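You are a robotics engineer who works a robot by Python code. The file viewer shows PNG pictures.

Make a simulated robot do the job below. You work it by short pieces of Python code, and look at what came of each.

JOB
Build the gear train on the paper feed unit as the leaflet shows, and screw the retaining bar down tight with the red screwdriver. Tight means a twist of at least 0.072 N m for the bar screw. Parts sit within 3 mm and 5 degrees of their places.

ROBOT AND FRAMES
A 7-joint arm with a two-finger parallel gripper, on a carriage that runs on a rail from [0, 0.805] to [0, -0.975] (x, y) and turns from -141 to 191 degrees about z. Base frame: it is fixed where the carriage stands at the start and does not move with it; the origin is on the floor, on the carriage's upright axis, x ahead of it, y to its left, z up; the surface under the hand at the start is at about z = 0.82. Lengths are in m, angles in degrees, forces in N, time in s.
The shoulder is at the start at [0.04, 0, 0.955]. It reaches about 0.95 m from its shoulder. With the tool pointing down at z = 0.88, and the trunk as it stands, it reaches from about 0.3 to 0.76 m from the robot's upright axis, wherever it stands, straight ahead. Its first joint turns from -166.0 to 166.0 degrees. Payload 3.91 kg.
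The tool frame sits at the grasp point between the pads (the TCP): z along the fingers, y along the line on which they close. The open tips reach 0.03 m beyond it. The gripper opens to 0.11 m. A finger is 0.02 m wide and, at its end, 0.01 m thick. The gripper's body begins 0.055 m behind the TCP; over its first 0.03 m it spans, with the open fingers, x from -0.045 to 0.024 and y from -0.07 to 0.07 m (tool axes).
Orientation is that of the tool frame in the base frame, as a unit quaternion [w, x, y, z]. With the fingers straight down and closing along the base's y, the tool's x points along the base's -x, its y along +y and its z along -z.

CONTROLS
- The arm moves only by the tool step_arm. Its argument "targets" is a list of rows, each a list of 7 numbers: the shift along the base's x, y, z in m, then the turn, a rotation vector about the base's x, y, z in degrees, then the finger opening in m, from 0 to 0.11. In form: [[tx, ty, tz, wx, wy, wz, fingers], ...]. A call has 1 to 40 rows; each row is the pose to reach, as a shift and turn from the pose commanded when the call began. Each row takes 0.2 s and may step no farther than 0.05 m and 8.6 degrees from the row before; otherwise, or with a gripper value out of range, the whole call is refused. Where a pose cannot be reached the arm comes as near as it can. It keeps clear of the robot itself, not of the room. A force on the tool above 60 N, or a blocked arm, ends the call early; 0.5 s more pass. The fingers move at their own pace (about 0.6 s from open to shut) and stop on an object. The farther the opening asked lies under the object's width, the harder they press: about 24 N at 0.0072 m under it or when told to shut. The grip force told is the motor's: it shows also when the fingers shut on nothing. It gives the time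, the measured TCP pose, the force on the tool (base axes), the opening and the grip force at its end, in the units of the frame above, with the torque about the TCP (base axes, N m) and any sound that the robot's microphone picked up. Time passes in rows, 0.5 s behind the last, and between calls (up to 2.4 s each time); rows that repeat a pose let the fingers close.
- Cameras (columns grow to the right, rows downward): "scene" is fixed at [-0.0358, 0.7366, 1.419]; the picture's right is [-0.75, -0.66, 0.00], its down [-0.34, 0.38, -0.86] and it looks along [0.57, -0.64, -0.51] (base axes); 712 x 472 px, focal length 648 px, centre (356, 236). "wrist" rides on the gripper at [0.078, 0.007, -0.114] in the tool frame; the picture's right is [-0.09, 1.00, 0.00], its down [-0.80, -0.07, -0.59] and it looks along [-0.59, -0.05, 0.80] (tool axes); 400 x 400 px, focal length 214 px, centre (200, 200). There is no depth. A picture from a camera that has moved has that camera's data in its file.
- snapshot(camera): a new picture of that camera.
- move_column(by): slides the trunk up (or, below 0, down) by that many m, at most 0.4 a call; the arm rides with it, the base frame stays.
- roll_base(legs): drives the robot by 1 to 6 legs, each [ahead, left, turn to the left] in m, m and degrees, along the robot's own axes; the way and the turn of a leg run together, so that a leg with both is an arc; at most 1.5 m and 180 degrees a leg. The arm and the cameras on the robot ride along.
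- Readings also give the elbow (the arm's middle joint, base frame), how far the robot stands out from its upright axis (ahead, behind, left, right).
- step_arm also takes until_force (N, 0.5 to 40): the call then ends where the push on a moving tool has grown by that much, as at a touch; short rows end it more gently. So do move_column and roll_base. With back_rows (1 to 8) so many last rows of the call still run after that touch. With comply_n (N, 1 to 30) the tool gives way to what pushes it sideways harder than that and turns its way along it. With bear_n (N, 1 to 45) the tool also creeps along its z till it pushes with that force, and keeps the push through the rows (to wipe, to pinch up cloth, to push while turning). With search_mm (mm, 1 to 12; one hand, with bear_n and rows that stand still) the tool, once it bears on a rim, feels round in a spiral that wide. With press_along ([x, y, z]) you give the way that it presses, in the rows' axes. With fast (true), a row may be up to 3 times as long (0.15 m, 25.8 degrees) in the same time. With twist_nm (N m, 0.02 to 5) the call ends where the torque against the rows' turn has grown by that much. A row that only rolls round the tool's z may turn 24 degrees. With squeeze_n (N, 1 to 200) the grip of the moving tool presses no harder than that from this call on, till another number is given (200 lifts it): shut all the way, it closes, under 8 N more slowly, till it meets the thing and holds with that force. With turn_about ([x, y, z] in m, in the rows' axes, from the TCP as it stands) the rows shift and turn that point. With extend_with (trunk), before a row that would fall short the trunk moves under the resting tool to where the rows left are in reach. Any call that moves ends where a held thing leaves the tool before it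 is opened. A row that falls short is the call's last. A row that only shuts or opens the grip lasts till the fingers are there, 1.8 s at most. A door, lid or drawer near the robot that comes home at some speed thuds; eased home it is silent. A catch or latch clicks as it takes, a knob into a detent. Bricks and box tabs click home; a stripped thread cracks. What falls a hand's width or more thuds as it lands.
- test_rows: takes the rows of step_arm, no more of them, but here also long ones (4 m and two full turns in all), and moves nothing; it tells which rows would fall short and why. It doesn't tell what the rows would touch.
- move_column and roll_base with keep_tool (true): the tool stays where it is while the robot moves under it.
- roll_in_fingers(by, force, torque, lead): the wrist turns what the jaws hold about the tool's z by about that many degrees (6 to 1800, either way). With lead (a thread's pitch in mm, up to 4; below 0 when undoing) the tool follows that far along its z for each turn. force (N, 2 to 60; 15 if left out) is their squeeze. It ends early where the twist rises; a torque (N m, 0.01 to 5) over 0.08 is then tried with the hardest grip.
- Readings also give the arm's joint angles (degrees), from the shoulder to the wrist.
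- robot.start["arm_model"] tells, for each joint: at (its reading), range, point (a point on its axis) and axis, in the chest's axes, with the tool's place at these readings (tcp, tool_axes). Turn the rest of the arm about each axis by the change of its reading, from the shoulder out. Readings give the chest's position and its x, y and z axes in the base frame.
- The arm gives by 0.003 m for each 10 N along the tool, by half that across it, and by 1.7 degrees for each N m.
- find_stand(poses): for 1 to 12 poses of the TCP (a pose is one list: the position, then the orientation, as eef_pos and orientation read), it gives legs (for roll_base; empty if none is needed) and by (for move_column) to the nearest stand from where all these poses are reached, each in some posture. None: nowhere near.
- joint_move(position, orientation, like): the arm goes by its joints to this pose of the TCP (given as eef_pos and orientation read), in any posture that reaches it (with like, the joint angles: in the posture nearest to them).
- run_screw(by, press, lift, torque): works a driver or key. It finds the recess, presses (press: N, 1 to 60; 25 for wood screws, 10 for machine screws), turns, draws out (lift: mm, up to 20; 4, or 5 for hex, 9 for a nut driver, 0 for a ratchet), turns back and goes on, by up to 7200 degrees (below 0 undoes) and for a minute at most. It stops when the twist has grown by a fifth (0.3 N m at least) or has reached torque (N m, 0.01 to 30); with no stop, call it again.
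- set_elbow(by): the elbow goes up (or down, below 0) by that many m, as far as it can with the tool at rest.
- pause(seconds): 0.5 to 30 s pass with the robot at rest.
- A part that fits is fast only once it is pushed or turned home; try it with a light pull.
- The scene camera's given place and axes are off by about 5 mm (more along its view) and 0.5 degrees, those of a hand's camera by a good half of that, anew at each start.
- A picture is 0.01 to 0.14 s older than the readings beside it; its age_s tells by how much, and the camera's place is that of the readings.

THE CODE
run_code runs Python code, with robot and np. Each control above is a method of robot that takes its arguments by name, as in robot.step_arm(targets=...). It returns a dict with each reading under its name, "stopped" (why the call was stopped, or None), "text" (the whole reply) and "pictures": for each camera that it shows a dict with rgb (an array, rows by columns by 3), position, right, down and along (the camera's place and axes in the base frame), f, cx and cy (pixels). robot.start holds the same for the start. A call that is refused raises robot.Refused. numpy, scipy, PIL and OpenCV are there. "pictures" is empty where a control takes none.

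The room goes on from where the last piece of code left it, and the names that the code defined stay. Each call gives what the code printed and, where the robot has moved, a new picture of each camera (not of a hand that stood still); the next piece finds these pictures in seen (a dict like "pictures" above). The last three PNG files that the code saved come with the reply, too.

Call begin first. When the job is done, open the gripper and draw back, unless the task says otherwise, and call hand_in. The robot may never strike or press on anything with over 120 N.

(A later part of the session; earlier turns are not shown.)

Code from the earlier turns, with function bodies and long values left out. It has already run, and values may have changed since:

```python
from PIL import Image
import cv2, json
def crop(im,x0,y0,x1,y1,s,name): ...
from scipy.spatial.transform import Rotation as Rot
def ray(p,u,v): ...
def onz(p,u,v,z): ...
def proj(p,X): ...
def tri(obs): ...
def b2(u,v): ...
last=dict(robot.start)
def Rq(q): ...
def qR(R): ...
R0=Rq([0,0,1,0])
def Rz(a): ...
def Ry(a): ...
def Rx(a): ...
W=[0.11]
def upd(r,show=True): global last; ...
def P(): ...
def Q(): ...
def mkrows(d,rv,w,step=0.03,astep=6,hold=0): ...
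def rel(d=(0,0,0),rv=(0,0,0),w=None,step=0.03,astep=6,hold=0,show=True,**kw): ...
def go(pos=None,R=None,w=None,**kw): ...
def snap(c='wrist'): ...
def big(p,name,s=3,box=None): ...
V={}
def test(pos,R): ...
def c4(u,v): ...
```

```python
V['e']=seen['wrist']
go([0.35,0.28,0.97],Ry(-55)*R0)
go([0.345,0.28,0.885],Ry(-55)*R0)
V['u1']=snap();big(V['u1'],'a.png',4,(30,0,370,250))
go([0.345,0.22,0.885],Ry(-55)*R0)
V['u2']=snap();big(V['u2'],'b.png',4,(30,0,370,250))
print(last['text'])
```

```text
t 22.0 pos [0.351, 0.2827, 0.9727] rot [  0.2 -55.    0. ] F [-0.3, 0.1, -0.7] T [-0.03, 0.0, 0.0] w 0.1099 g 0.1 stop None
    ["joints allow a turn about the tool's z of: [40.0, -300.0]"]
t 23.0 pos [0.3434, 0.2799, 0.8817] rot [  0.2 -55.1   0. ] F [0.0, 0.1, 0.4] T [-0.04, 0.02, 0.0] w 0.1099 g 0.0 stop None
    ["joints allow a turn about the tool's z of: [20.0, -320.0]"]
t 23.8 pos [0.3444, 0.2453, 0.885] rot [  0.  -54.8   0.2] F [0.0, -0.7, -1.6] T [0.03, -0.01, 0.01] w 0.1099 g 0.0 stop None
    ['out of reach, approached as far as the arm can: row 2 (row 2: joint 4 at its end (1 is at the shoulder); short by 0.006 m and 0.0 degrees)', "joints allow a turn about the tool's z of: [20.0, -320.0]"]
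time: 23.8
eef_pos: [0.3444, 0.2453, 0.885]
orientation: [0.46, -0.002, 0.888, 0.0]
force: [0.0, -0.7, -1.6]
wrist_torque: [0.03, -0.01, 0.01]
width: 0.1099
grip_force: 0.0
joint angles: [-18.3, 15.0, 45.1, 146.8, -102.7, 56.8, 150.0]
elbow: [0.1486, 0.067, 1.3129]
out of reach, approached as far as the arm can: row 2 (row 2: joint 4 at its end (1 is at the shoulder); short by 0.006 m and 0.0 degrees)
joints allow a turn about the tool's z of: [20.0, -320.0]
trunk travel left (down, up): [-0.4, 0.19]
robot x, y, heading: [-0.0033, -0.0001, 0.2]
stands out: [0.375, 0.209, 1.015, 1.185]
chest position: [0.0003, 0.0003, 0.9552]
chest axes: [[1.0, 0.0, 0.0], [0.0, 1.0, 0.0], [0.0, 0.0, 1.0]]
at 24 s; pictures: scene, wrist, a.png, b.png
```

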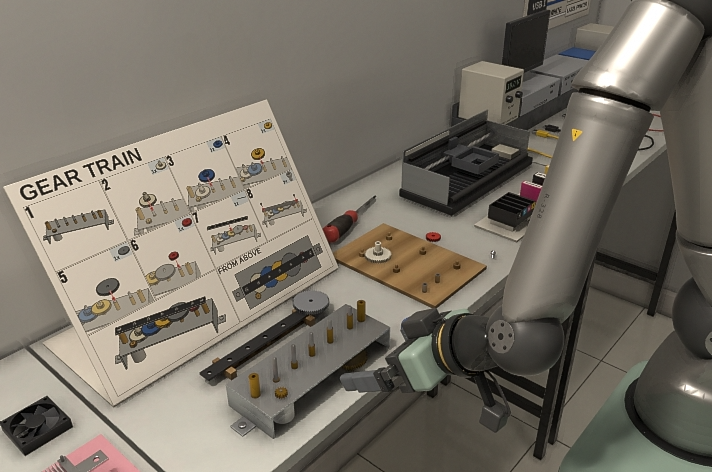

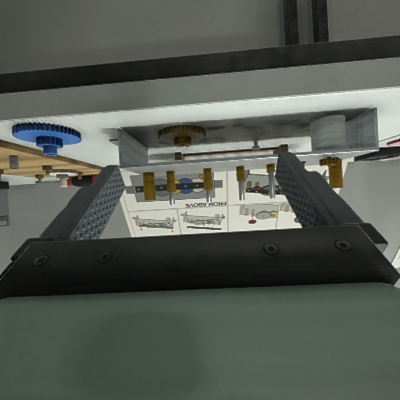

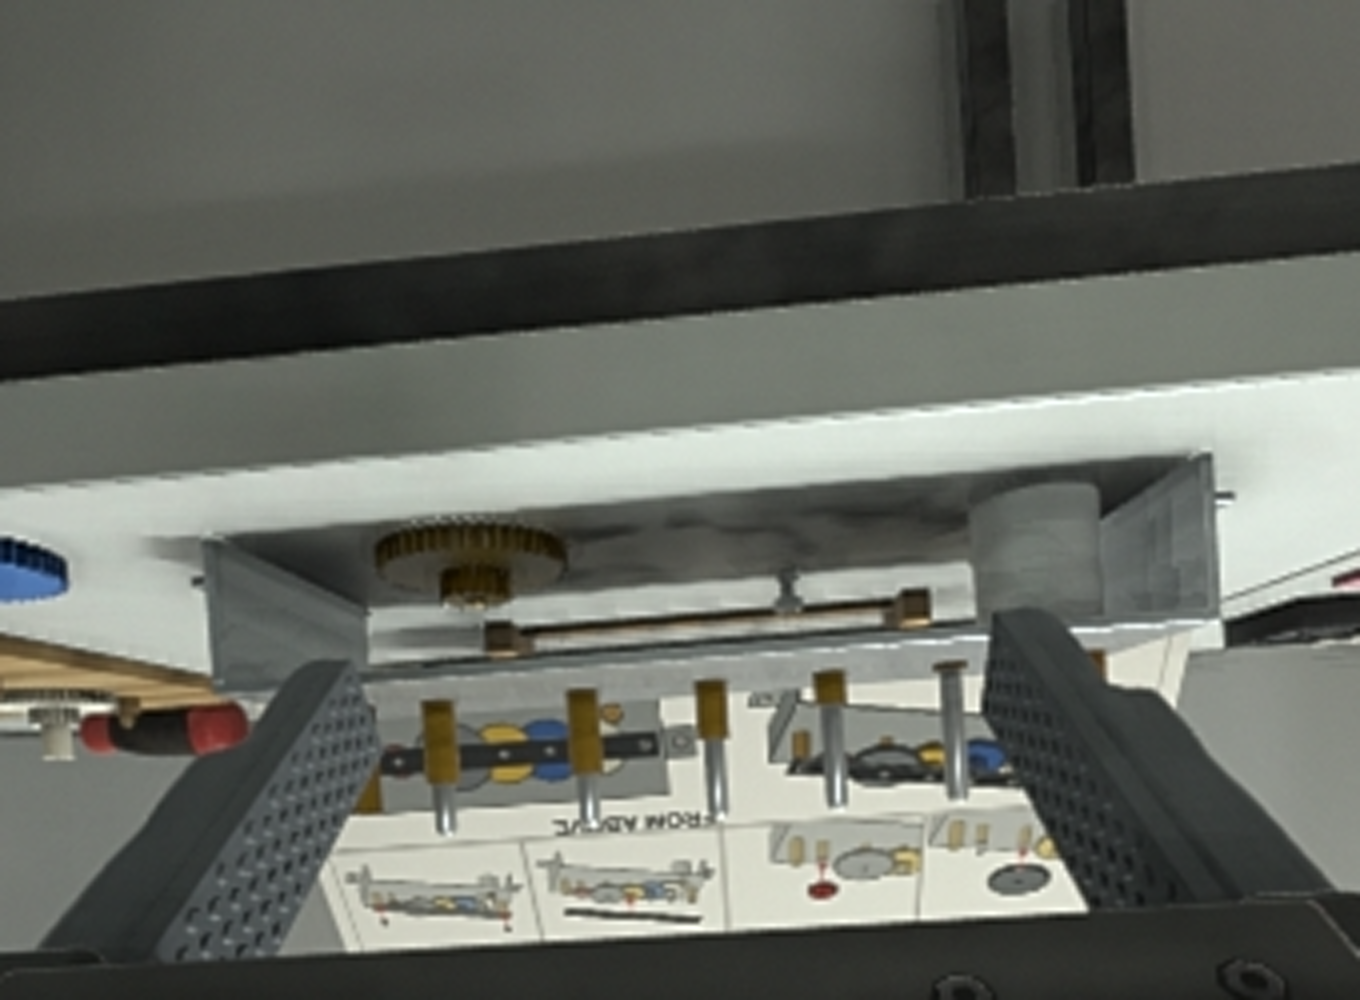

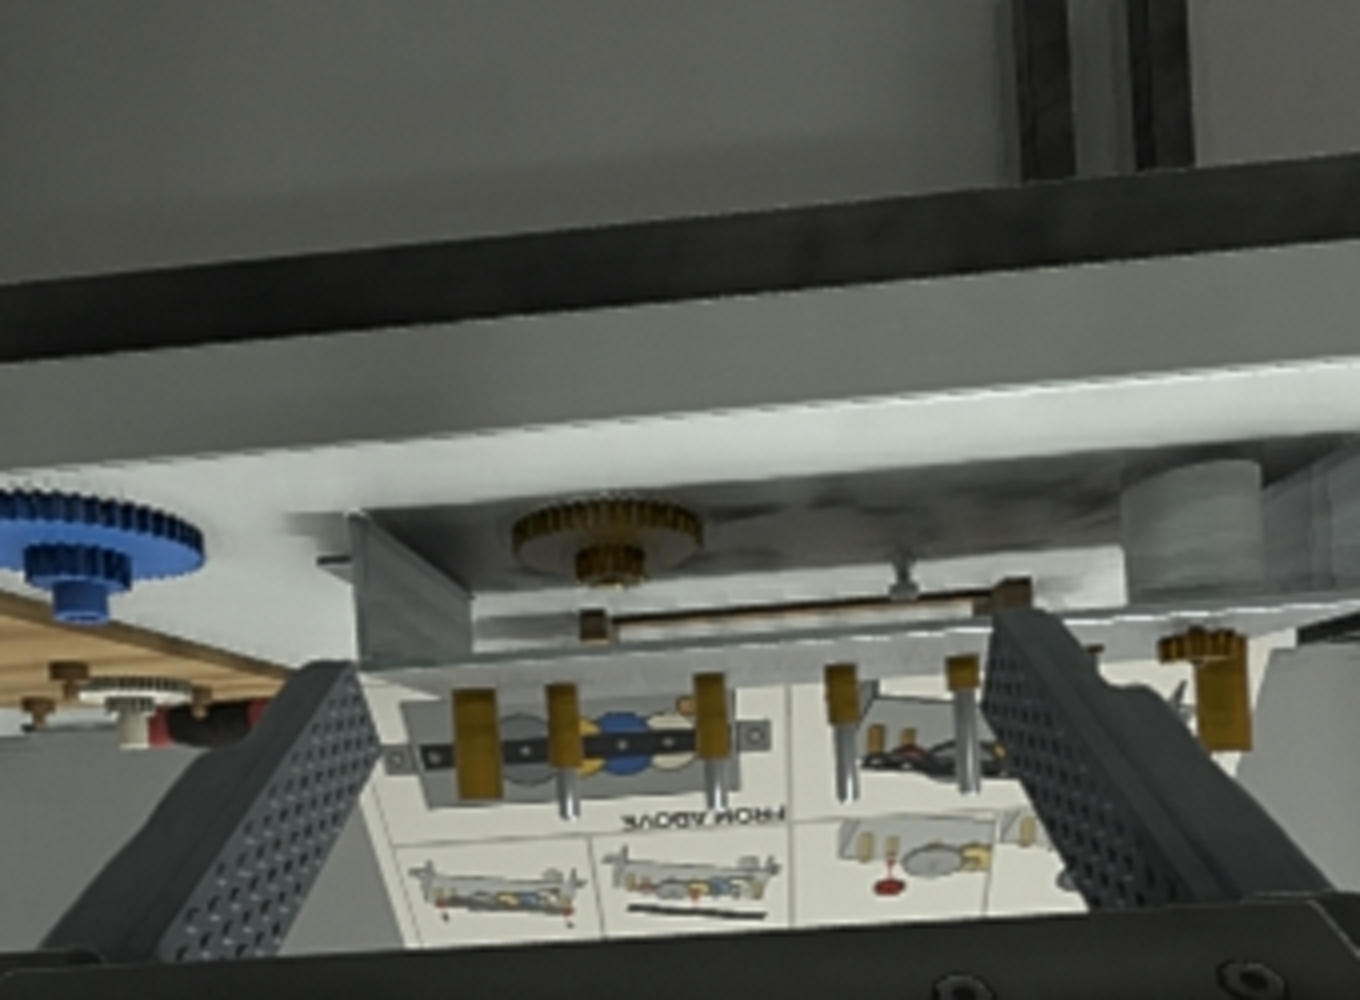

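```python
go([0.345,0.33,0.885],Ry(-55)*R0)
V['u3']=snap()
go([0.35,0.38,0.885],Rz(-15)*Ry(-55)*R0)
V['u4']=snap()
big(V['u3'],'a.png',4,(30,0,370,250));big(V['u4'],'b.png',4,(30,0,370,250))
print(tri([(V['u1'],*c4(788,600)),(V['u2'],*c4(904,588))]))
print(tri([(V['u1'],*c4(476,600)),(V['u2'],*c4(611,580))]))
```

```text
t 24.8 pos [0.3439, 0.3286, 0.8862] rot [ -0.5 -55.3  -0.1] F [0.2, -0.1, 0.0] T [0.03, 0.05, 0.0] w 0.1099 g 0.1 stop None
    ["joints allow a turn about the tool's z of: [30.0, -310.0]"]
t 25.9 pos [0.3513, 0.3808, 0.8842] rot [ -7.2 -54.5 -13.9] F [0.7, -0.8, 0.1] T [0.01, 0.0, 0.0] w 0.1099 g 0.0 stop None
    ["joints allow a turn about the tool's z of: [30.0, -310.0]"]
(array([0.4724, 0.3116, 0.8303]), [array([0.0816, 0.6355]), array([-0.0757, -0.6368])])
(array([0.4222, 0.2279, 0.8332]), [array([0.0901, 0.4455]), array([-0.1069, -0.443 ])])
at 26 s; pictures: scene, wrist, a.png, b.png
```

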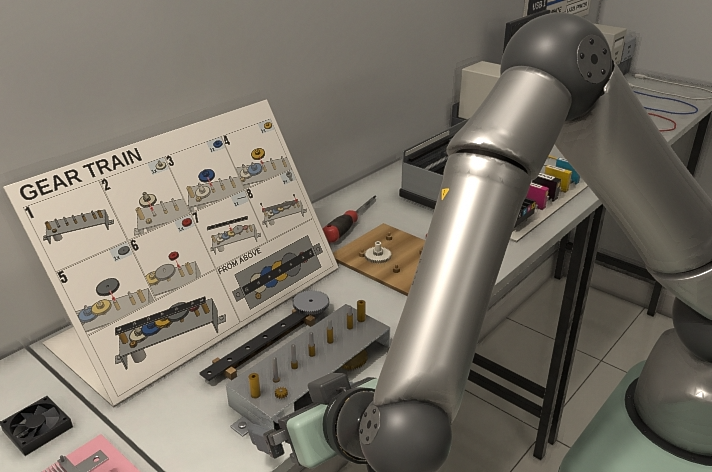

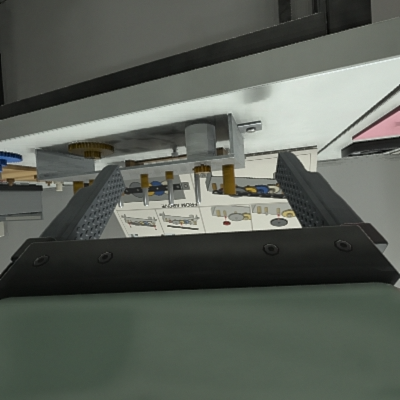

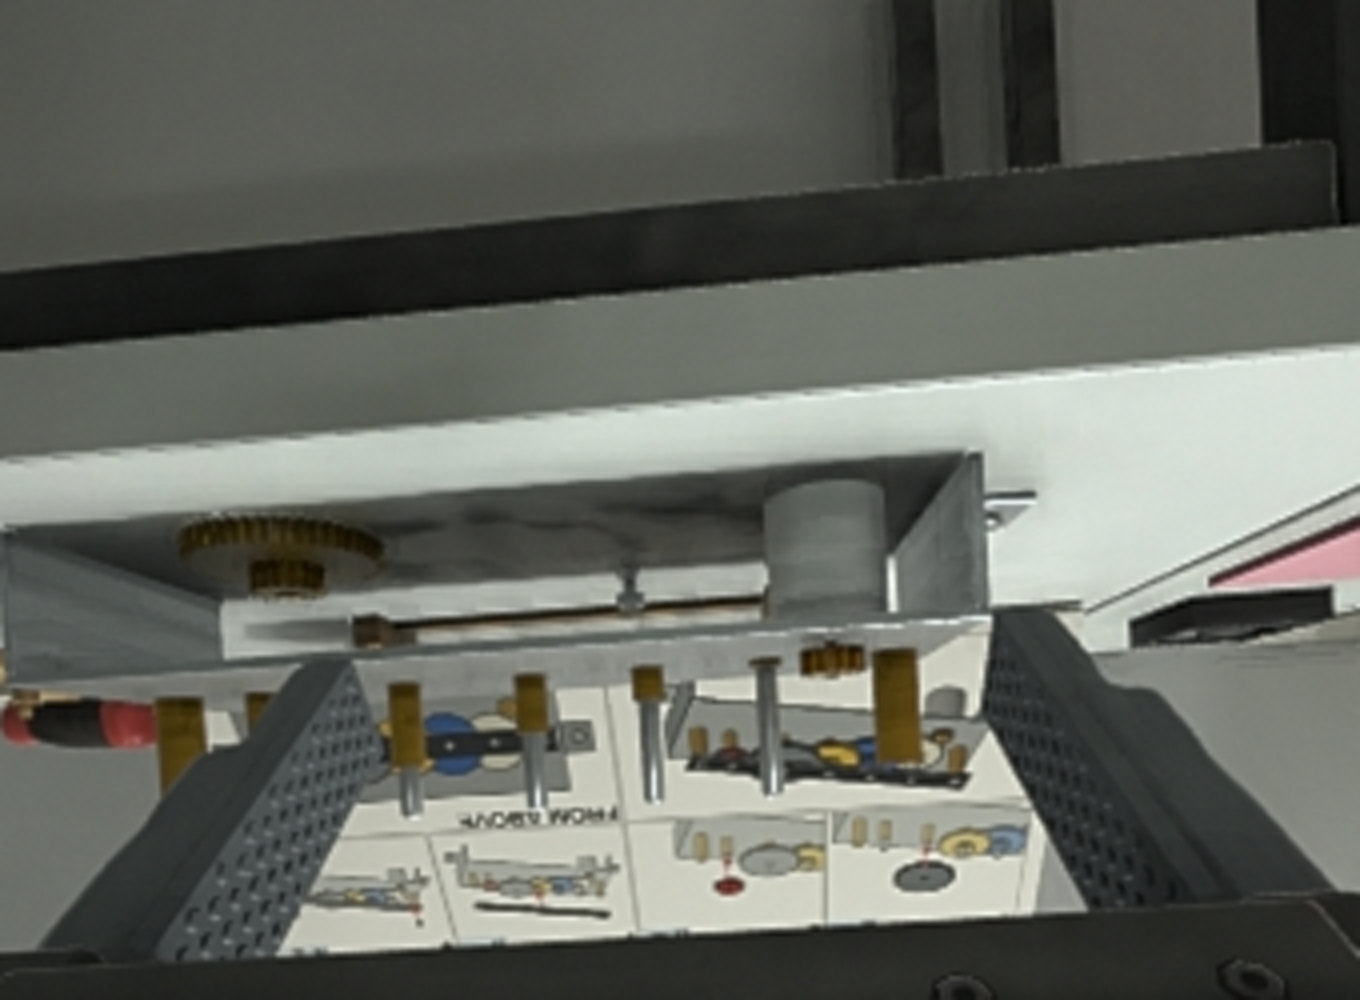

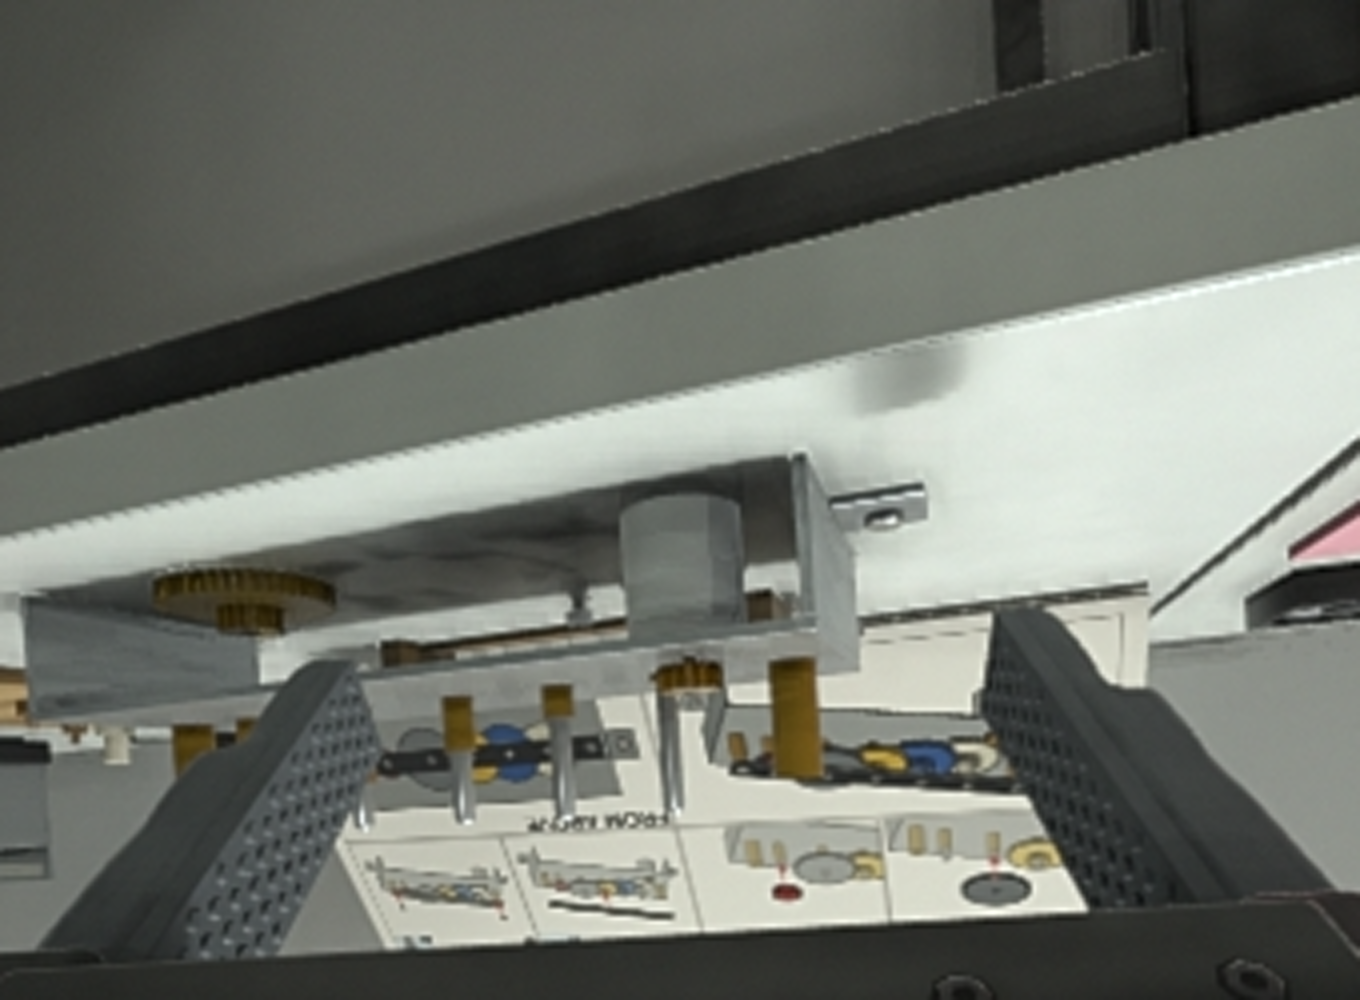

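```python
go([0.35,0.33,0.98],Ry(-55)*R0)
go([0.44,0.28,0.99],R0)
def RY(a): return Rz(a)*R0
def view(name,pos,R):
    go(pos,R,show=False,hold=1)
    V[name]=snap(); V[name]['tcp']=P(); V[name]['R']=Q()
    print(name,P(),last['stopped'])
view('k0',[0.45,0.34,0.96],RY(0))
view('k1',[0.45,0.23,0.96],RY(0))
view('k2',[0.46,0.30,0.96],RY(-45))
view('k3',[0.46,0.28,0.96],RY(-90))
view('k4',[0.46,0.19,0.96],RY(-90))
view('k5',[0.46,0.25,0.96],RY(0))
view('k6',[0.46,0.30,0.96],RY(90))
view('k7',[0.46,0.39,0.96],RY(90))
view('k8',[0.44,0.28,0.97],RY(180))
def sheet(names,fn,box=(30,0,370,240),s=2,cols=2):
    ims=[cv2.resize(V[n]['rgb'][box[1]:box[3],box[0]:box[2]],None,fx=s,fy=s,interpolation=cv2.INTER_CUBIC) for n in names]
    while len(ims)%cols: ims.append(np.zeros_like(ims[0]))
    Image.fromarray(np.vstack([np.hstack(ims[i:i+cols]) for i in range(0,len(ims),cols)])).save(fn)
sheet(['k0','k1','k2','k3'],'a.png');sheet(['k4','k6','k7','k8'],'b.png')
```

```text
t 27.1 pos [0.3499, 0.3302, 0.9791] rot [  0.4 -55.    0.1] F [-0.5, -0.8, -0.5] T [0.01, 0.01, -0.01] w 0.1099 g 0.0 stop None
    ["joints allow a turn about the tool's z of: [40.0, -300.0]"]
t 29.6 pos [0.4407, 0.2801, 0.9903] rot [0.1 0.3 0. ] F [-0.3, 0.3, -0.7] T [0.01, 0.0, -0.01] w 0.1099 g 0.0 stop None
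    ["joints allow a turn about the tool's z of: [130.0, -260.0]"]
k0 [0.4508 0.3418 0.9611] None
k1 [0.4493 0.2277 0.9602] None
k2 [0.4598 0.3026 0.959 ] None
k3 [0.4592 0.2785 0.9621] None
k4 [0.4603 0.19   0.9599] None
k5 [0.4596 0.2506 0.9592] None
k6 [0.4599 0.299  0.959 ] None
k7 [0.4595 0.3909 0.9599] None
k8 [0.4424 0.2807 0.9709] None
at 49 s; pictures: scene, wrist, a.png, b.png
```

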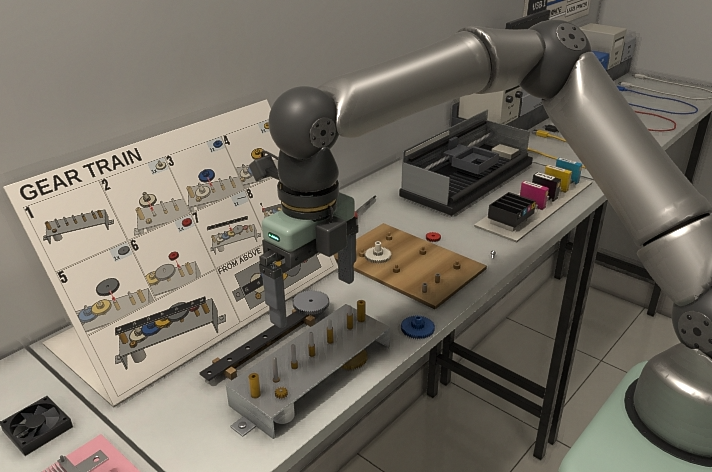

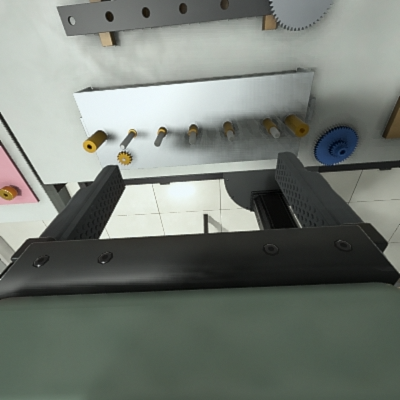

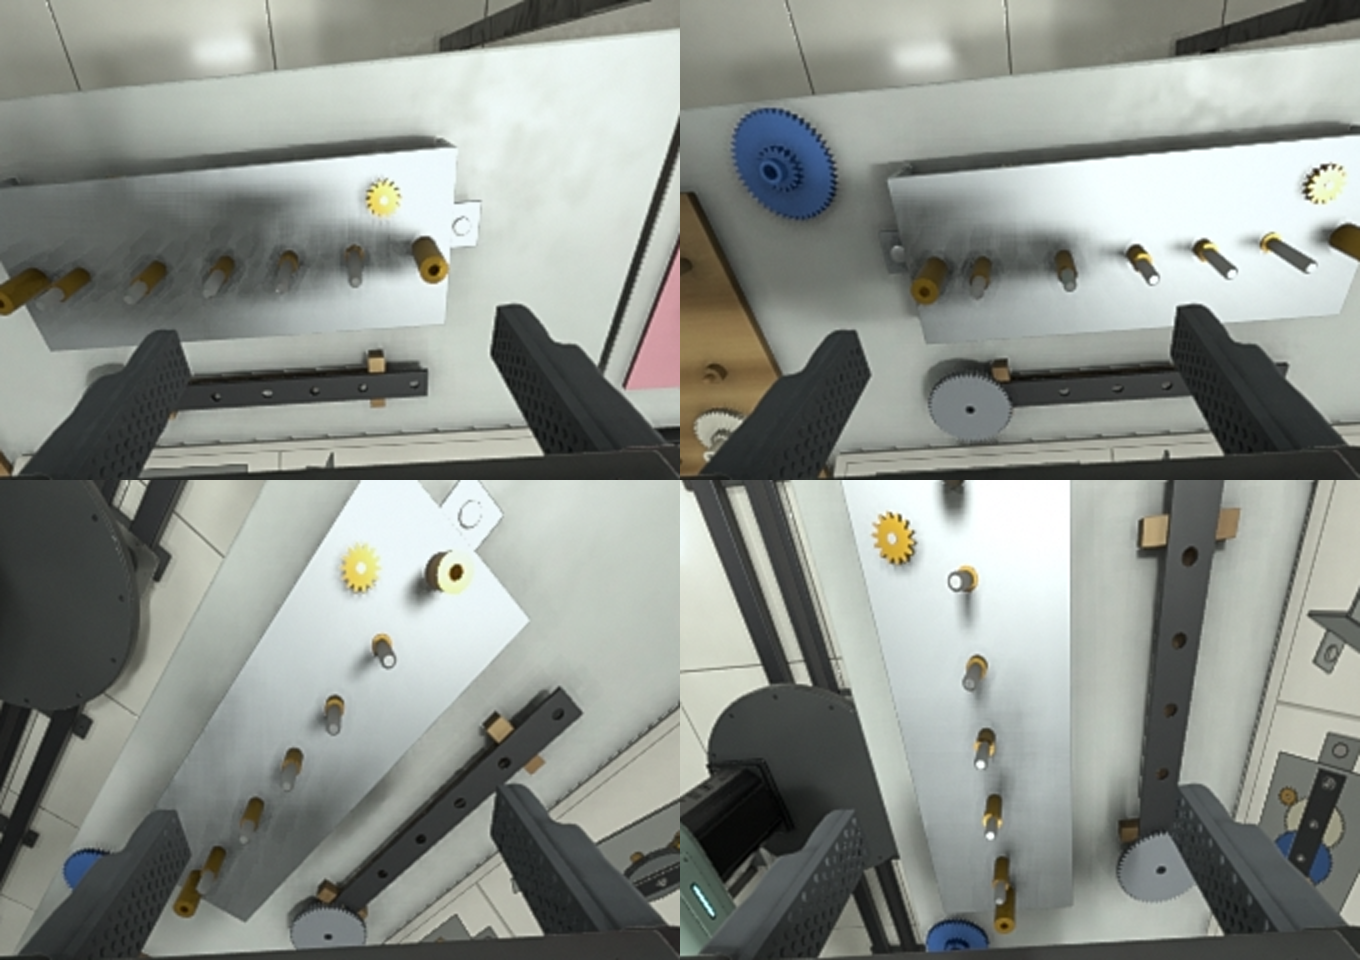

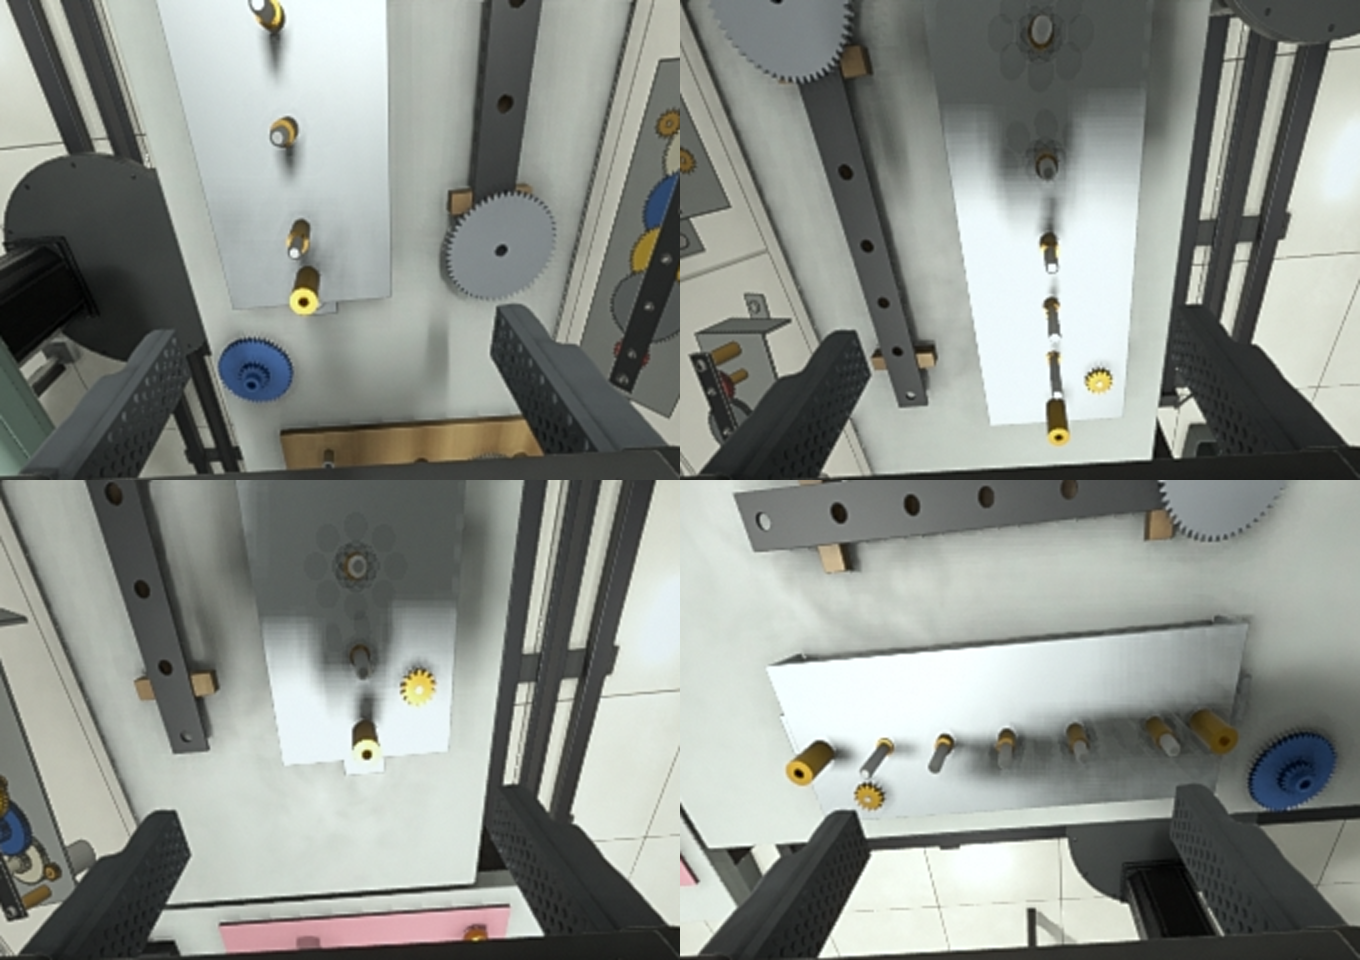

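```python
from scipy.optimize import least_squares
def s2(u,v): return (30+(u%680)/2-0.25,(v%480)/2-0.25)
OBS={}
def add(view,conv,**pts):
    for k,uv in pts.items(): OBS[(view,k)]=np.array(conv(*uv),float)
add('b',c4,p2=(137,530),p1=(1089,454),s5=(238,530),s4=(430,516),s3=(603,502),s2=(761,491),s1=(926,478),A=(64,295),B=(217,650),C=(1138,190),D=(1063,587),h4=(546,754),h3=(654,748),h2=(755,742),h1=(857,735),h0=(965,727))
add('c',c4,p2=(800,456),s5=(929,454),s4=(1141,436),s3=(1333,422),A=(717,205),B=(737,597),grey=(788,755),blue=(438,199),sl1=(48,448),sl2=(184,437),h4=(1212,703),h3=(1323,696))
add('d',c4,sl1=(822,218),sl2=(984,201))
add('k0',s2,p1=(434,270),pin=(383,198),C=(457,147),D=(444,322),B=(51,351),h0=(415,384),h1=(364,388),h2=(315,391),h3=(267,394),h4=(217,397),s1=(355,281))
add('k1',s2,p2=(924,292),blue=(770,171),grey=(970,409),A=(889,178),B=(927,344),D=(1340,312),s3=(1153,280),s2=(1232,273),s1=(1310,267),h4=(1064,392),h3=(1117,388),h2=(1167,385))
add('k2',s2,p1=(456,572),pin=(360,568),s1=(390,660),s2=(333,728),D=(529,620),B=(245,921),p2=(185,908),grey=(328,937),h0=(559,714),h1=(505,763),h2=(460,803),h3=(420,839),h4=(382,874))
add('k3',s2,pin=(891,539),s1=(956,581),s2=(970,684),s3=(980,764),s4=(990,835),p2=(1004,926),grey=(1161,870),h1=(1190,556),h2=(1179,640),h3=(1171,710),h4=(1163,774),B=(1072,906))
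add('k4',s2,p2=(303,302),s5=(294,253),s4=(278,138),grey=(501,250),h4=(505,103),blue=(251,385),A=(233,309),B=(391,296))
add('k6',s2,p1=(1058,437),pin=(1099,381),s3=(1052,267),s2=(1055,340),h4=(846,172),h3=(867,246),h2=(883,302),h1=(897,352),h0=(911,395),C=(1122,417),D=(991,425))
add('k7',s2,p1=(367,754),pin=(419,690),h2=(142,589),h1=(165,667),h0=(186,737),C=(448,751),D=(283,766))
add('k8',s2,p1=(799,773),p2=(1224,741),pin=(868,800),h0=(764,521),h1=(839,513),h2=(911,505),h3=(986,497),h4=(1069,489),D=(768,665),B=(1248,623),blue=(1304,784),s1=(865,774))
add('u1',c4,s5=(446,832),s3=(719,817),s2=(838,806),s1=(959,797),scr2=(788,600))
add('u2',c4,s5=(569,817),s3=(848,800),s2=(971,792),scr2=(904,588))
add('u3',c4,s4=(412,815),s2=(654,802),s1=(773,794),scr2=(629,599))
add('u4',c4,s3=(464,822),s1=(674,810),scr2=(580,612))
def corr(p,x):
    M=np.array([p['right'],p['down'],p['along']]).T
    U,_,Vt=np.linalg.svd(M);M=U@Vt
    M2=M@Rot.from_rotvec(x[3:6]).as_matrix()
    q=dict(p);q['position']=p['position']+M@x[:3];q['right'],q['down'],q['along']=M2.T
    if len(x)>6: q['f']=p['f']*(1+x[6])
    return q
def BA(obs,usef=False,verbose=True,posesig=(0.0002,0.0005)):
    names=sorted({k for v,k in obs}); views=sorted({v for v,k in obs})
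    names=[n for n in names if sum(1 for v,k in obs if k==n)>1]
    X0=np.array([tri([(V[v],*uv) for (v,k),uv in obs.items() if k==n])[0] for n in names])
    keys=[k for k in obs if k[1] in names]
    def f(x,raw=False):
        c=x[:7].copy()
        X=x[7:7+3*len(names)].reshape(-1,3); D=x[7+3*len(names):].reshape(-1,6)
        cams={v:corr(corr(V[v],D[i]),c) for i,v in enumerate(views)}
        r=np.array([proj(cams[v],X[names.index(k)])-obs[(v,k)] for v,k in keys])
        if raw: return r,cams
        return np.r_[r.ravel()/0.3,c[:3]/0.004,c[3:6]/0.008,c[6]/(0.01 if usef else 1e-5),(D[:,:3]/posesig[0]).ravel(),(D[:,3:]/posesig[1]).ravel()]
    s=least_squares(f,np.r_[np.zeros(7),X0.ravel(),np.zeros(6*len(views))],loss='soft_l1',x_scale=1e-3)
    r,cams=f(s.x,True)
    PT=dict(zip(names,s.x[7:7+3*len(names)].reshape(-1,3)))
    if verbose:
        print('cal',s.x[:3]*1000,np.degrees(s.x[3:6]),s.x[6],'rms',np.sqrt((r**2).mean()))
        for k,e in zip(keys,r):
            if np.linalg.norm(e)>0.8: print('  big',k,e)
        for n in names: print(n,PT[n])
        D=s.x[7+3*len(names):].reshape(-1,6)
        print('pose dev',D[:,:3].std()*1000,np.degrees(D[:,3:].std()))
    return s.x[:7],PT,cams
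CAL,PT,CAMS=BA(OBS)
```

```text
cal [ 2.5278 -1.4461  7.799 ] [ 0.0546 -0.1047 -0.4378] 3.40993852938876e-08 rms 4.746727889954255
  big ('c', 'h4') [-54.8426   3.1651]
  big ('c', 'h3') [-53.8331   3.1034]
  big ('k1', 'D') [-0.7902  0.805 ]
  big ('k2', 'p2') [-0.5482  0.6834]
  big ('k6', 'pin') [0.2258 1.0588]
  big ('k6', 's2') [-0.1471 -1.4792]
  big ('k7', 'D') [ 0.6772 -0.6571]
  big ('k8', 'D') [-0.9409  1.1975]
A [0.4031 0.1747 0.8537]
B [0.4866 0.175  0.8547]
C [0.4032 0.3986 0.8544]
D [0.4864 0.3983 0.8544]
blue [0.3975 0.1147 0.8377]
grey [0.545  0.1892 0.8406]
h0 [0.5403 0.3858 0.8337]
h1 [0.5401 0.3517 0.8348]
h2 [0.5401 0.3196 0.8344]
h3 [0.5399 0.2875 0.8347]
h4 [0.5396 0.2526 0.835 ]
p1 [0.4451 0.3857 0.8847]
p2 [0.4448 0.1882 0.8847]
pin [0.4196 0.3659 0.8632]
s1 [0.445  0.3517 0.8911]
s2 [0.4449 0.3196 0.8915]
s3 [0.4448 0.2874 0.8916]
s4 [0.4449 0.2524 0.891 ]
s5 [0.4448 0.2123 0.8912]
scr2 [0.4789 0.3128 0.8288]
sl1 [0.4399 0.0052 0.8413]
sl2 [0.4399 0.0403 0.8412]
pose dev 0.34140255803975383 0.015872759229650136
at 49 s; pictures: none, as the robot has not moved
```

```python
OBS[('c','h2')]=OBS.pop(('c','h3'));OBS[('c','h3')]=OBS.pop(('c','h4'))
del OBS[('k6','s2')]
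CAL,PT,CAMS=BA(OBS,verbose=False)
def darkblob(p,X,r,ch=None):
    # rectify to horizontal plane about X, centroid of dark disc of radius r
    g=np.linspace(-1.9*r,1.9*r,61); gx,gy=np.meshgrid(g,g)
    Xc=np.array(X,float)
    im=p['rgb'].astype(np.float32); im=im.mean(2) if ch is None else im[...,ch]
    for it in range(4):
        pts=np.stack([Xc[0]+gx,Xc[1]+gy,np.full_like(gx,Xc[2])],-1)
        d=pts-p['position']; w=d@p['along']
        u=(p['cx']+p['f']*(d@p['right'])/w).astype(np.float32);v=(p['cy']+p['f']*(d@p['down'])/w).astype(np.float32)
        a=cv2.remap(im,u,v,cv2.INTER_CUBIC)
        rr=np.hypot(gx,gy)
        bg=np.median(a[(rr>1.5*r)&(rr<1.9*r)]); lo=np.percentile(a[rr<r],15)
        wt=np.clip((bg-0.25*(bg-lo)-a)/(0.5*(bg-lo)+1e-6),0,1)*(rr<1.6*r)
        Xc[0]+=(wt*gx).sum()/wt.sum();Xc[1]+=(wt*gy).sum()/wt.sum()
    return proj(p,Xc),Xc
for (v,k) in list(OBS):
    if k in('p1','p2','grey','blue','sl1','sl2'):
        r={'p1':.0016,'p2':.0016,'grey':.0021,'blue':.0021,'sl1':.0016,'sl2':.0016}[k]
        X=onz(CAMS[v],*OBS[(v,k)],PT[k][2])
        uv,_=darkblob(CAMS[v],X,r,0 if k in('p1','p2') else 2)
        print(v,k,(uv-OBS[(v,k)]).round(2),end='; ')
        if np.linalg.norm(uv-OBS[(v,k)])<1: OBS[(v,k)]=uv
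CAL,PT,CAMS=BA(OBS)
_=BA(OBS,usef=True)
```

```text
b p2 [0.16 0.47]; b p1 [-0.23  0.31]; c p2 [0.01 0.03]; c grey [-0.15 -0.03]; c blue [0.27 0.33]; c sl1 [0.1 0.2]; c sl2 [-0.04 -0.13]; d sl1 [0.1  0.13]; d sl2 [0.06 0.26]; k0 p1 [-0.26 -0.08]; k1 p2 [-0.   -0.15]; k1 blue [-0.06  0.46]; k1 grey [-0.11  0.24]; k2 p1 [-0.16  0.06]; k2 p2 [-0.57  0.48]; k2 grey [-0.11 -0.26]; k3 p2 [-0.1  -0.19]; k3 grey [-0.1  -0.12]; k4 p2 [ 0.05 -0.13]; k4 grey [-0.04  0.01]; k4 blue [ 0.   -0.04]; k6 p1 [0.12 0.06]; k7 p1 [-0.22  0.22]; k8 p1 [-0.25  0.14]; k8 p2 [-0.05 -0.13]; k8 blue [0.37 0.01]; cal [ 2.5433 -1.4001  7.7114] [ 0.0507 -0.1026 -0.4474] 4.942535946988899e-08 rms 2.331769817973796
  big ('k1', 'A') [-0.8029  0.0676]
  big ('k1', 'D') [-0.7359  0.8227]
  big ('k6', 'pin') [0.2029 1.0216]
  big ('k7', 'D') [ 0.6388 -0.6283]
  big ('k8', 'D') [-1.0249  1.2174]
  big ('c', 'h2') [-26.8977   1.4065]
  big ('c', 'h3') [-26.0235   1.3485]
A [0.4031 0.1747 0.8538]
B [0.4866 0.175  0.8549]
C [0.4032 0.3985 0.8547]
D [0.4864 0.3983 0.8546]
blue [0.3978 0.115  0.8385]
grey [0.5451 0.1891 0.8404]
h0 [0.5402 0.3858 0.8339]
h1 [0.54   0.3517 0.835 ]
h2 [0.54   0.3197 0.8347]
h3 [0.5398 0.2875 0.8348]
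h4 [0.5397 0.2526 0.8351]
p1 [0.4451 0.3855 0.8851]
p2 [0.4449 0.1882 0.8849]
pin [0.4195 0.3659 0.8634]
s1 [0.445  0.3517 0.8912]
s2 [0.4449 0.3196 0.8914]
s3 [0.4448 0.2875 0.8916]
s4 [0.4449 0.2524 0.891 ]
s5 [0.4448 0.2123 0.8913]
scr2 [0.4789 0.3128 0.8288]
sl1 [0.44   0.0053 0.8414]
sl2 [0.44   0.0404 0.8413]
pose dev 0.3382614616068209 0.01607505582243363
cal [ 2.6004 -1.3199  6.7155] [ 0.049  -0.1132 -0.4444] 0.00462610127627646 rms 2.3146684472489394
  big ('k1', 'A') [-0.8285  0.0638]
  big ('k1', 'D') [-0.6459  0.8119]
  big ('k6', 'pin') [0.2538 0.9529]
  big ('k7', 'D') [ 0.615  -0.6704]
  big ('k8', 'D') [-1.0504  1.1468]
  big ('c', 'h2') [-26.7003   1.3737]
  big ('c', 'h3') [-25.8316   1.3257]
A [0.4031 0.1747 0.8539]
B [0.4866 0.1751 0.855 ]
C [0.4032 0.3986 0.8546]
D [0.4864 0.3983 0.8548]
blue [0.3977 0.1151 0.8387]
grey [0.545  0.1891 0.8406]
h0 [0.5402 0.3858 0.8341]
h1 [0.54   0.3517 0.8352]
h2 [0.5399 0.3196 0.8349]
h3 [0.5398 0.2875 0.8351]
h4 [0.5397 0.2526 0.8353]
p1 [0.4451 0.3856 0.8852]
p2 [0.4449 0.1883 0.885 ]
pin [0.4195 0.366  0.8634]
s1 [0.445  0.3518 0.8913]
s2 [0.4449 0.3196 0.8915]
s3 [0.4448 0.2875 0.8917]
s4 [0.4449 0.2524 0.8912]
s5 [0.4448 0.2123 0.8914]
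scr2 [0.4791 0.3128 0.8289]
sl1 [0.44   0.0053 0.8415]
sl2 [0.44   0.0404 0.8414]
pose dev 0.34145831161719986 0.016809490772103936
at 49 s; pictures: none, as the robot has not moved
```

```python
del OBS[('c','h2')],OBS[('c','h3')]
CAL,PT,CAMS=BA(OBS,verbose=False);CAL[6]=0
def cam(name=None):
    p=snap(); p['tcp']=P(); p['R']=Q()
    if name: V[name]=p
    return corr(p,CAL)
def fine(pos,R=None,tol=0.0003,n=4,show=True,**kw):
    for i in range(n):
        e=np.array(pos)-P(); a=0 if R is None else np.degrees((R*Q().inv()).magnitude())
        if np.abs(e).max()<tol and a<0.25: break
        go(pos,R,show=False,**kw)
        if last['stopped']: break
    if show: print('fine',i,P(),((np.array(pos)-P())*1000).round(1),None if R is None else (R*Q().inv()).as_rotvec(degrees=True).round(2),last['stopped'])
go([0.47,0.25,0.99],RY(90),show=False)
go([0.49,0.11,0.95],RY(0),w=0.0)
fine([0.49,0.11,0.865],RY(0))
p=cam('t0');big(p,'a.png',6,(120,80,280,240))
rel([0,0,-0.025],step=0.002,until_force=3)
upd(robot.pause(seconds=0.6))
rel([0,0,0.02])
```

```text
t 56.0 pos [0.4875, 0.1108, 0.9507] rot [0.1 0.1 0.2] F [-0.2, 0.7, -1.2] T [-0.02, 0.0, -0.02] w 0.0 g 16.7 stop None
    ["joints allow a turn about the tool's z of: [150.0, -240.0]"]
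fine 3 [0.4911 0.1102 0.8655] [-1.1 -0.2 -0.5] [-0.11 -0.23  0.23] None
t 61.0 pos [0.4915, 0.108, 0.8512] rot [ 0.   0.2 -0.1] F [-0.2, -0.1, -0.3] T [-0.02, -0.05, 0.02] w 0.0 g 16.7 stop stopped in row 10: the force on the tool changed by as much as was asked; the commanded pose now lies on the row's line, as far along as the tool got
    ["joints allow a turn about the tool's z of: [210.0, -240.0]", "stopped in row 10: the force on the tool changed by as much as was asked; the commanded pose now lies on the row's line, as far along as the tool got"]
t 61.6 pos [0.4917, 0.108, 0.8512] rot [ 0.1  0.2 -0.2] F [-0.8, -0.6, -0.1] T [-0.01, -0.03, 0.01] w 0.0 g 17.4 stop None
    ['mean force: [-0.57, 0.03, 0.49]']
t 62.3 pos [0.4919, 0.1108, 0.8703] rot [ 0.1  0.2 -0.1] F [-0.3, 0.3, 0.2] T [0.05, 0.04, 0.0] w 0.0 g 17.0 stop None
    ["joints allow a turn about the tool's z of: [210.0, -240.0]"]
at 62 s; pictures: scene, wrist, a.png
```

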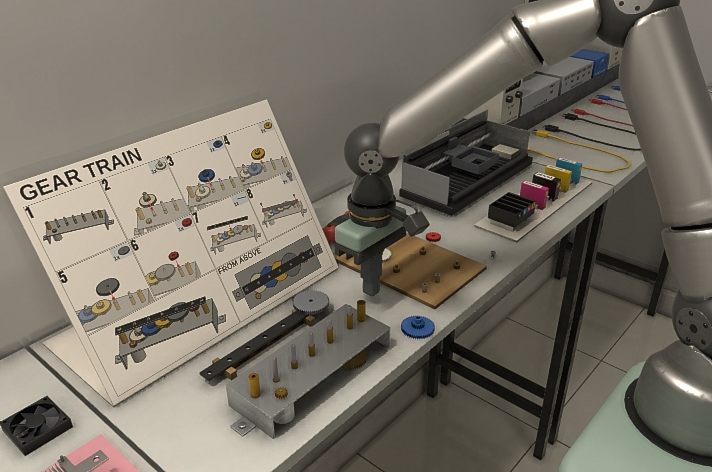

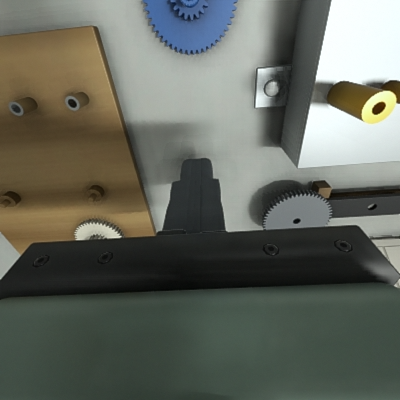

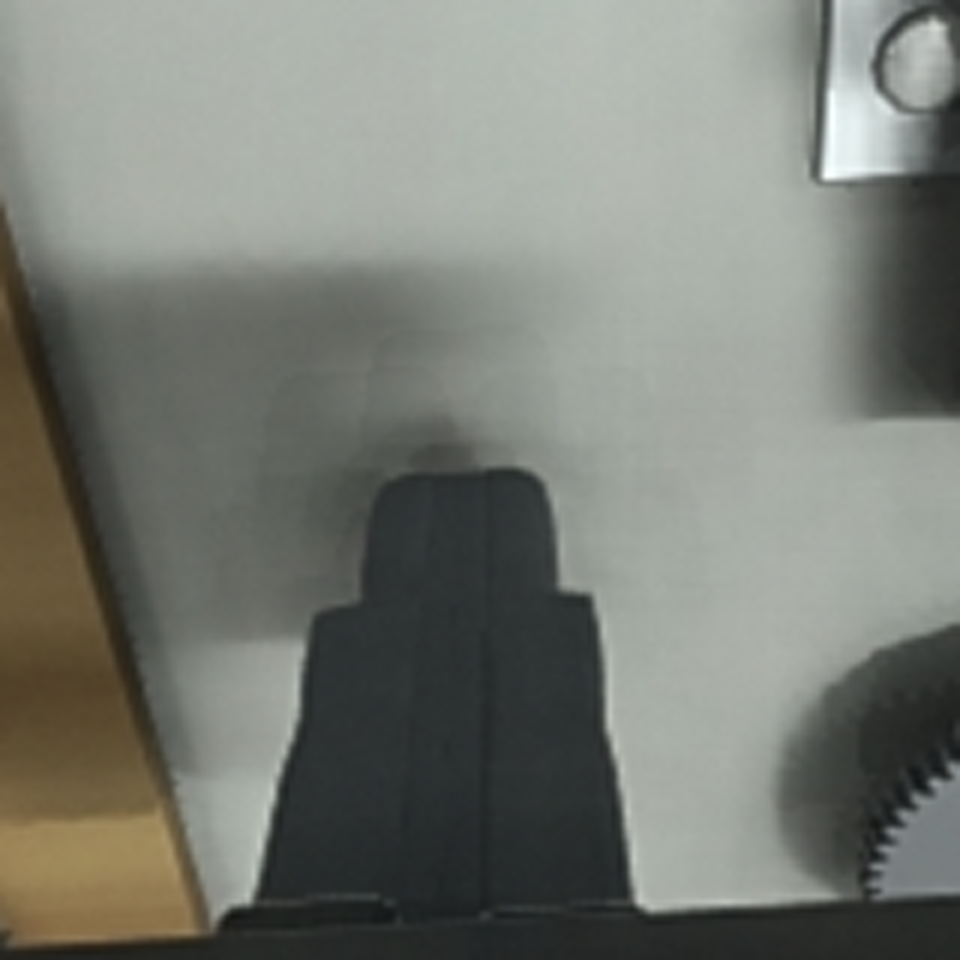

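```python
rel([0,0,-0.014],step=0.005)
rel([0,0,0],hold=8,bear_n=5)
upd(robot.pause(seconds=0.6))
rel([0,0,0.03])
p0=P();c=np.zeros(3)
for ax in range(3):
    for s in [1,1,1,1,-1,-1,-1,-1,-1,-1,1,1]:
        d=np.zeros(3);d[ax]=s*0.0007;c+=d
        rel(d,show=False)
        print((c*1000).round(1),((P()-p0)*1000).round(1),(Q()*R0.inv()).as_rotvec(degrees=True).round(1))
```

```text
t 63.4 pos [0.4923, 0.1068, 0.8568] rot [ 0.1  0.2 -0.1] F [0.4, 0.3, -0.3] T [0.01, 0.0, 0.0] w 0.0 g 16.7 stop None
    ["joints allow a turn about the tool's z of: [210.0, -240.0]"]
t 65.3 pos [0.4922, 0.108, 0.8497] rot [ 0.   0.2 -0.1] F [-0.5, -0.3, 5.3] T [-0.04, -0.04, -0.01] w 0.0 g 17.2 stop None
    ['mean force: [-0.05, -0.13, 2.37]', "joints allow a turn about the tool's z of: [210.0, -240.0]"]
t 65.9 pos [0.4922, 0.108, 0.8497] rot [ 0.   0.2 -0.1] F [-1.1, 0.0, 4.7] T [-0.02, -0.01, 0.0] w 0.0 g 17.1 stop None
    ['mean force: [-0.44, -0.38, 4.81]']
t 66.5 pos [0.4919, 0.1079, 0.8782] rot [ 0.1  0.2 -0.1] F [-0.3, 0.3, 0.1] T [-0.01, -0.01, -0.01] w 0.0 g 16.9 stop None
    ["joints allow a turn about the tool's z of: [210.0, -240.0]"]
[0.7 0.  0. ] [ 1.7  1.  -0.6] [ 0.1  0.2 -0.1]
[1.4 0.  0. ] [ 1.7  1.  -0.7] [ 0.1  0.2 -0.1]
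[2.1 0.  0. ] [ 3.  -0.7  0.8] [ 0.1  0.2 -0.2]
[2.8 0.  0. ] [ 2.8  0.7 -1.5] [ 0.1  0.2 -0.1]
[2.1 0.  0. ] [ 2.7  0.7 -1.4] [ 0.1  0.2 -0.1]
[1.4 0.  0. ] [ 1.6  0.7 -1.5] [ 0.1  0.2 -0.1]
[0.7 0.  0. ] [ 1.8  0.7 -1.4] [ 0.1  0.2 -0.1]
[-0.  0.  0.] [ 0.9  0.4 -0.9] [ 0.1  0.2 -0.1]
[-0.7  0.   0. ] [0.6 0.1 0. ] [ 0.1  0.2 -0.2]
[-1.4  0.   0. ] [-0.3  0.2  1. ] [ 0.1  0.2 -0.2]
[-0.7  0.   0. ] [0.  0.4 0.8] [ 0.1  0.2 -0.1]
[-0.  0.  0.] [ 1.2  1.7 -0.8] [ 0.1  0.2 -0.1]
[-0.   0.7  0. ] [ 1.1  1.6 -0.6] [ 0.1  0.2 -0.1]
[-0.   1.4  0. ] [-0.4  2.  -1.7] [ 0.1  0.2 -0.1]
[-0.   2.1  0. ] [ 0.9  1.9 -1.4] [ 0.1  0.2 -0.1]
[-0.   2.8  0. ] [ 0.7  2.7 -1.2] [ 0.1  0.2 -0.1]
[-0.   2.1  0. ] [-0.5  2.1 -2.3] [ 0.1  0.2 -0.2]
[-0.   1.4  0. ] [ 0.7  1.8 -1.3] [ 0.1  0.2 -0.2]
[-0.   0.7  0. ] [ 0.7  1.9 -1.2] [ 0.1  0.2 -0.2]
[-0. -0.  0.] [ 0.9 -0.5 -1.1] [ 0.1  0.2 -0.2]
[-0.  -0.7  0. ] [ 0.2 -0.7 -0.3] [ 0.1  0.2 -0.2]
[-0.  -1.4  0. ] [ 1.1 -2.1  0.2] [ 0.1  0.2 -0.2]
[-0.  -0.7  0. ] [ 1.7 -1.7  1. ] [ 0.1  0.2 -0.2]
[-0. -0.  0.] [-0.9  0.3 -0.2] [ 0.1  0.2 -0.1]
[-0.  -0.   0.7] [-1.8  0.7  1.2] [ 0.1  0.2 -0.1]
[-0.  -0.   1.4] [0.2 1.3 1.8] [ 0.1  0.2 -0.2]
[-0.  -0.   2.1] [ 0.6 -1.9  3.9] [ 0.1  0.2 -0.2]
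[-0.  -0.   2.8] [ 0.5 -1.8  3.9] [ 0.1  0.2 -0.2]
[-0.  -0.   2.1] [ 0.3 -0.6  2.3] [ 0.1  0.2 -0.2]
[-0.  -0.   1.4] [ 0.2 -0.5  2.3] [ 0.1  0.2 -0.1]
[-0.  -0.   0.7] [ 0.2 -0.6  2.3] [ 0.1  0.2 -0.1]
[-0. -0. -0.] [ 0.8 -0.4  0.5] [ 0.1  0.2 -0.1]
[-0.  -0.  -0.7] [-0.3  0.5 -1.5] [ 0.1  0.2 -0.1]
[-0.  -0.  -1.4] [ 0.5 -1.  -0.7] [ 0.1  0.2 -0.1]
[-0.  -0.  -0.7] [ 0.4 -1.  -0.7] [ 0.1  0.2 -0.1]
[-0. -0. -0.] [0.1 0.2 0.2] [ 0.1  0.2 -0.2]
at 82 s; pictures: scene, wrist
```

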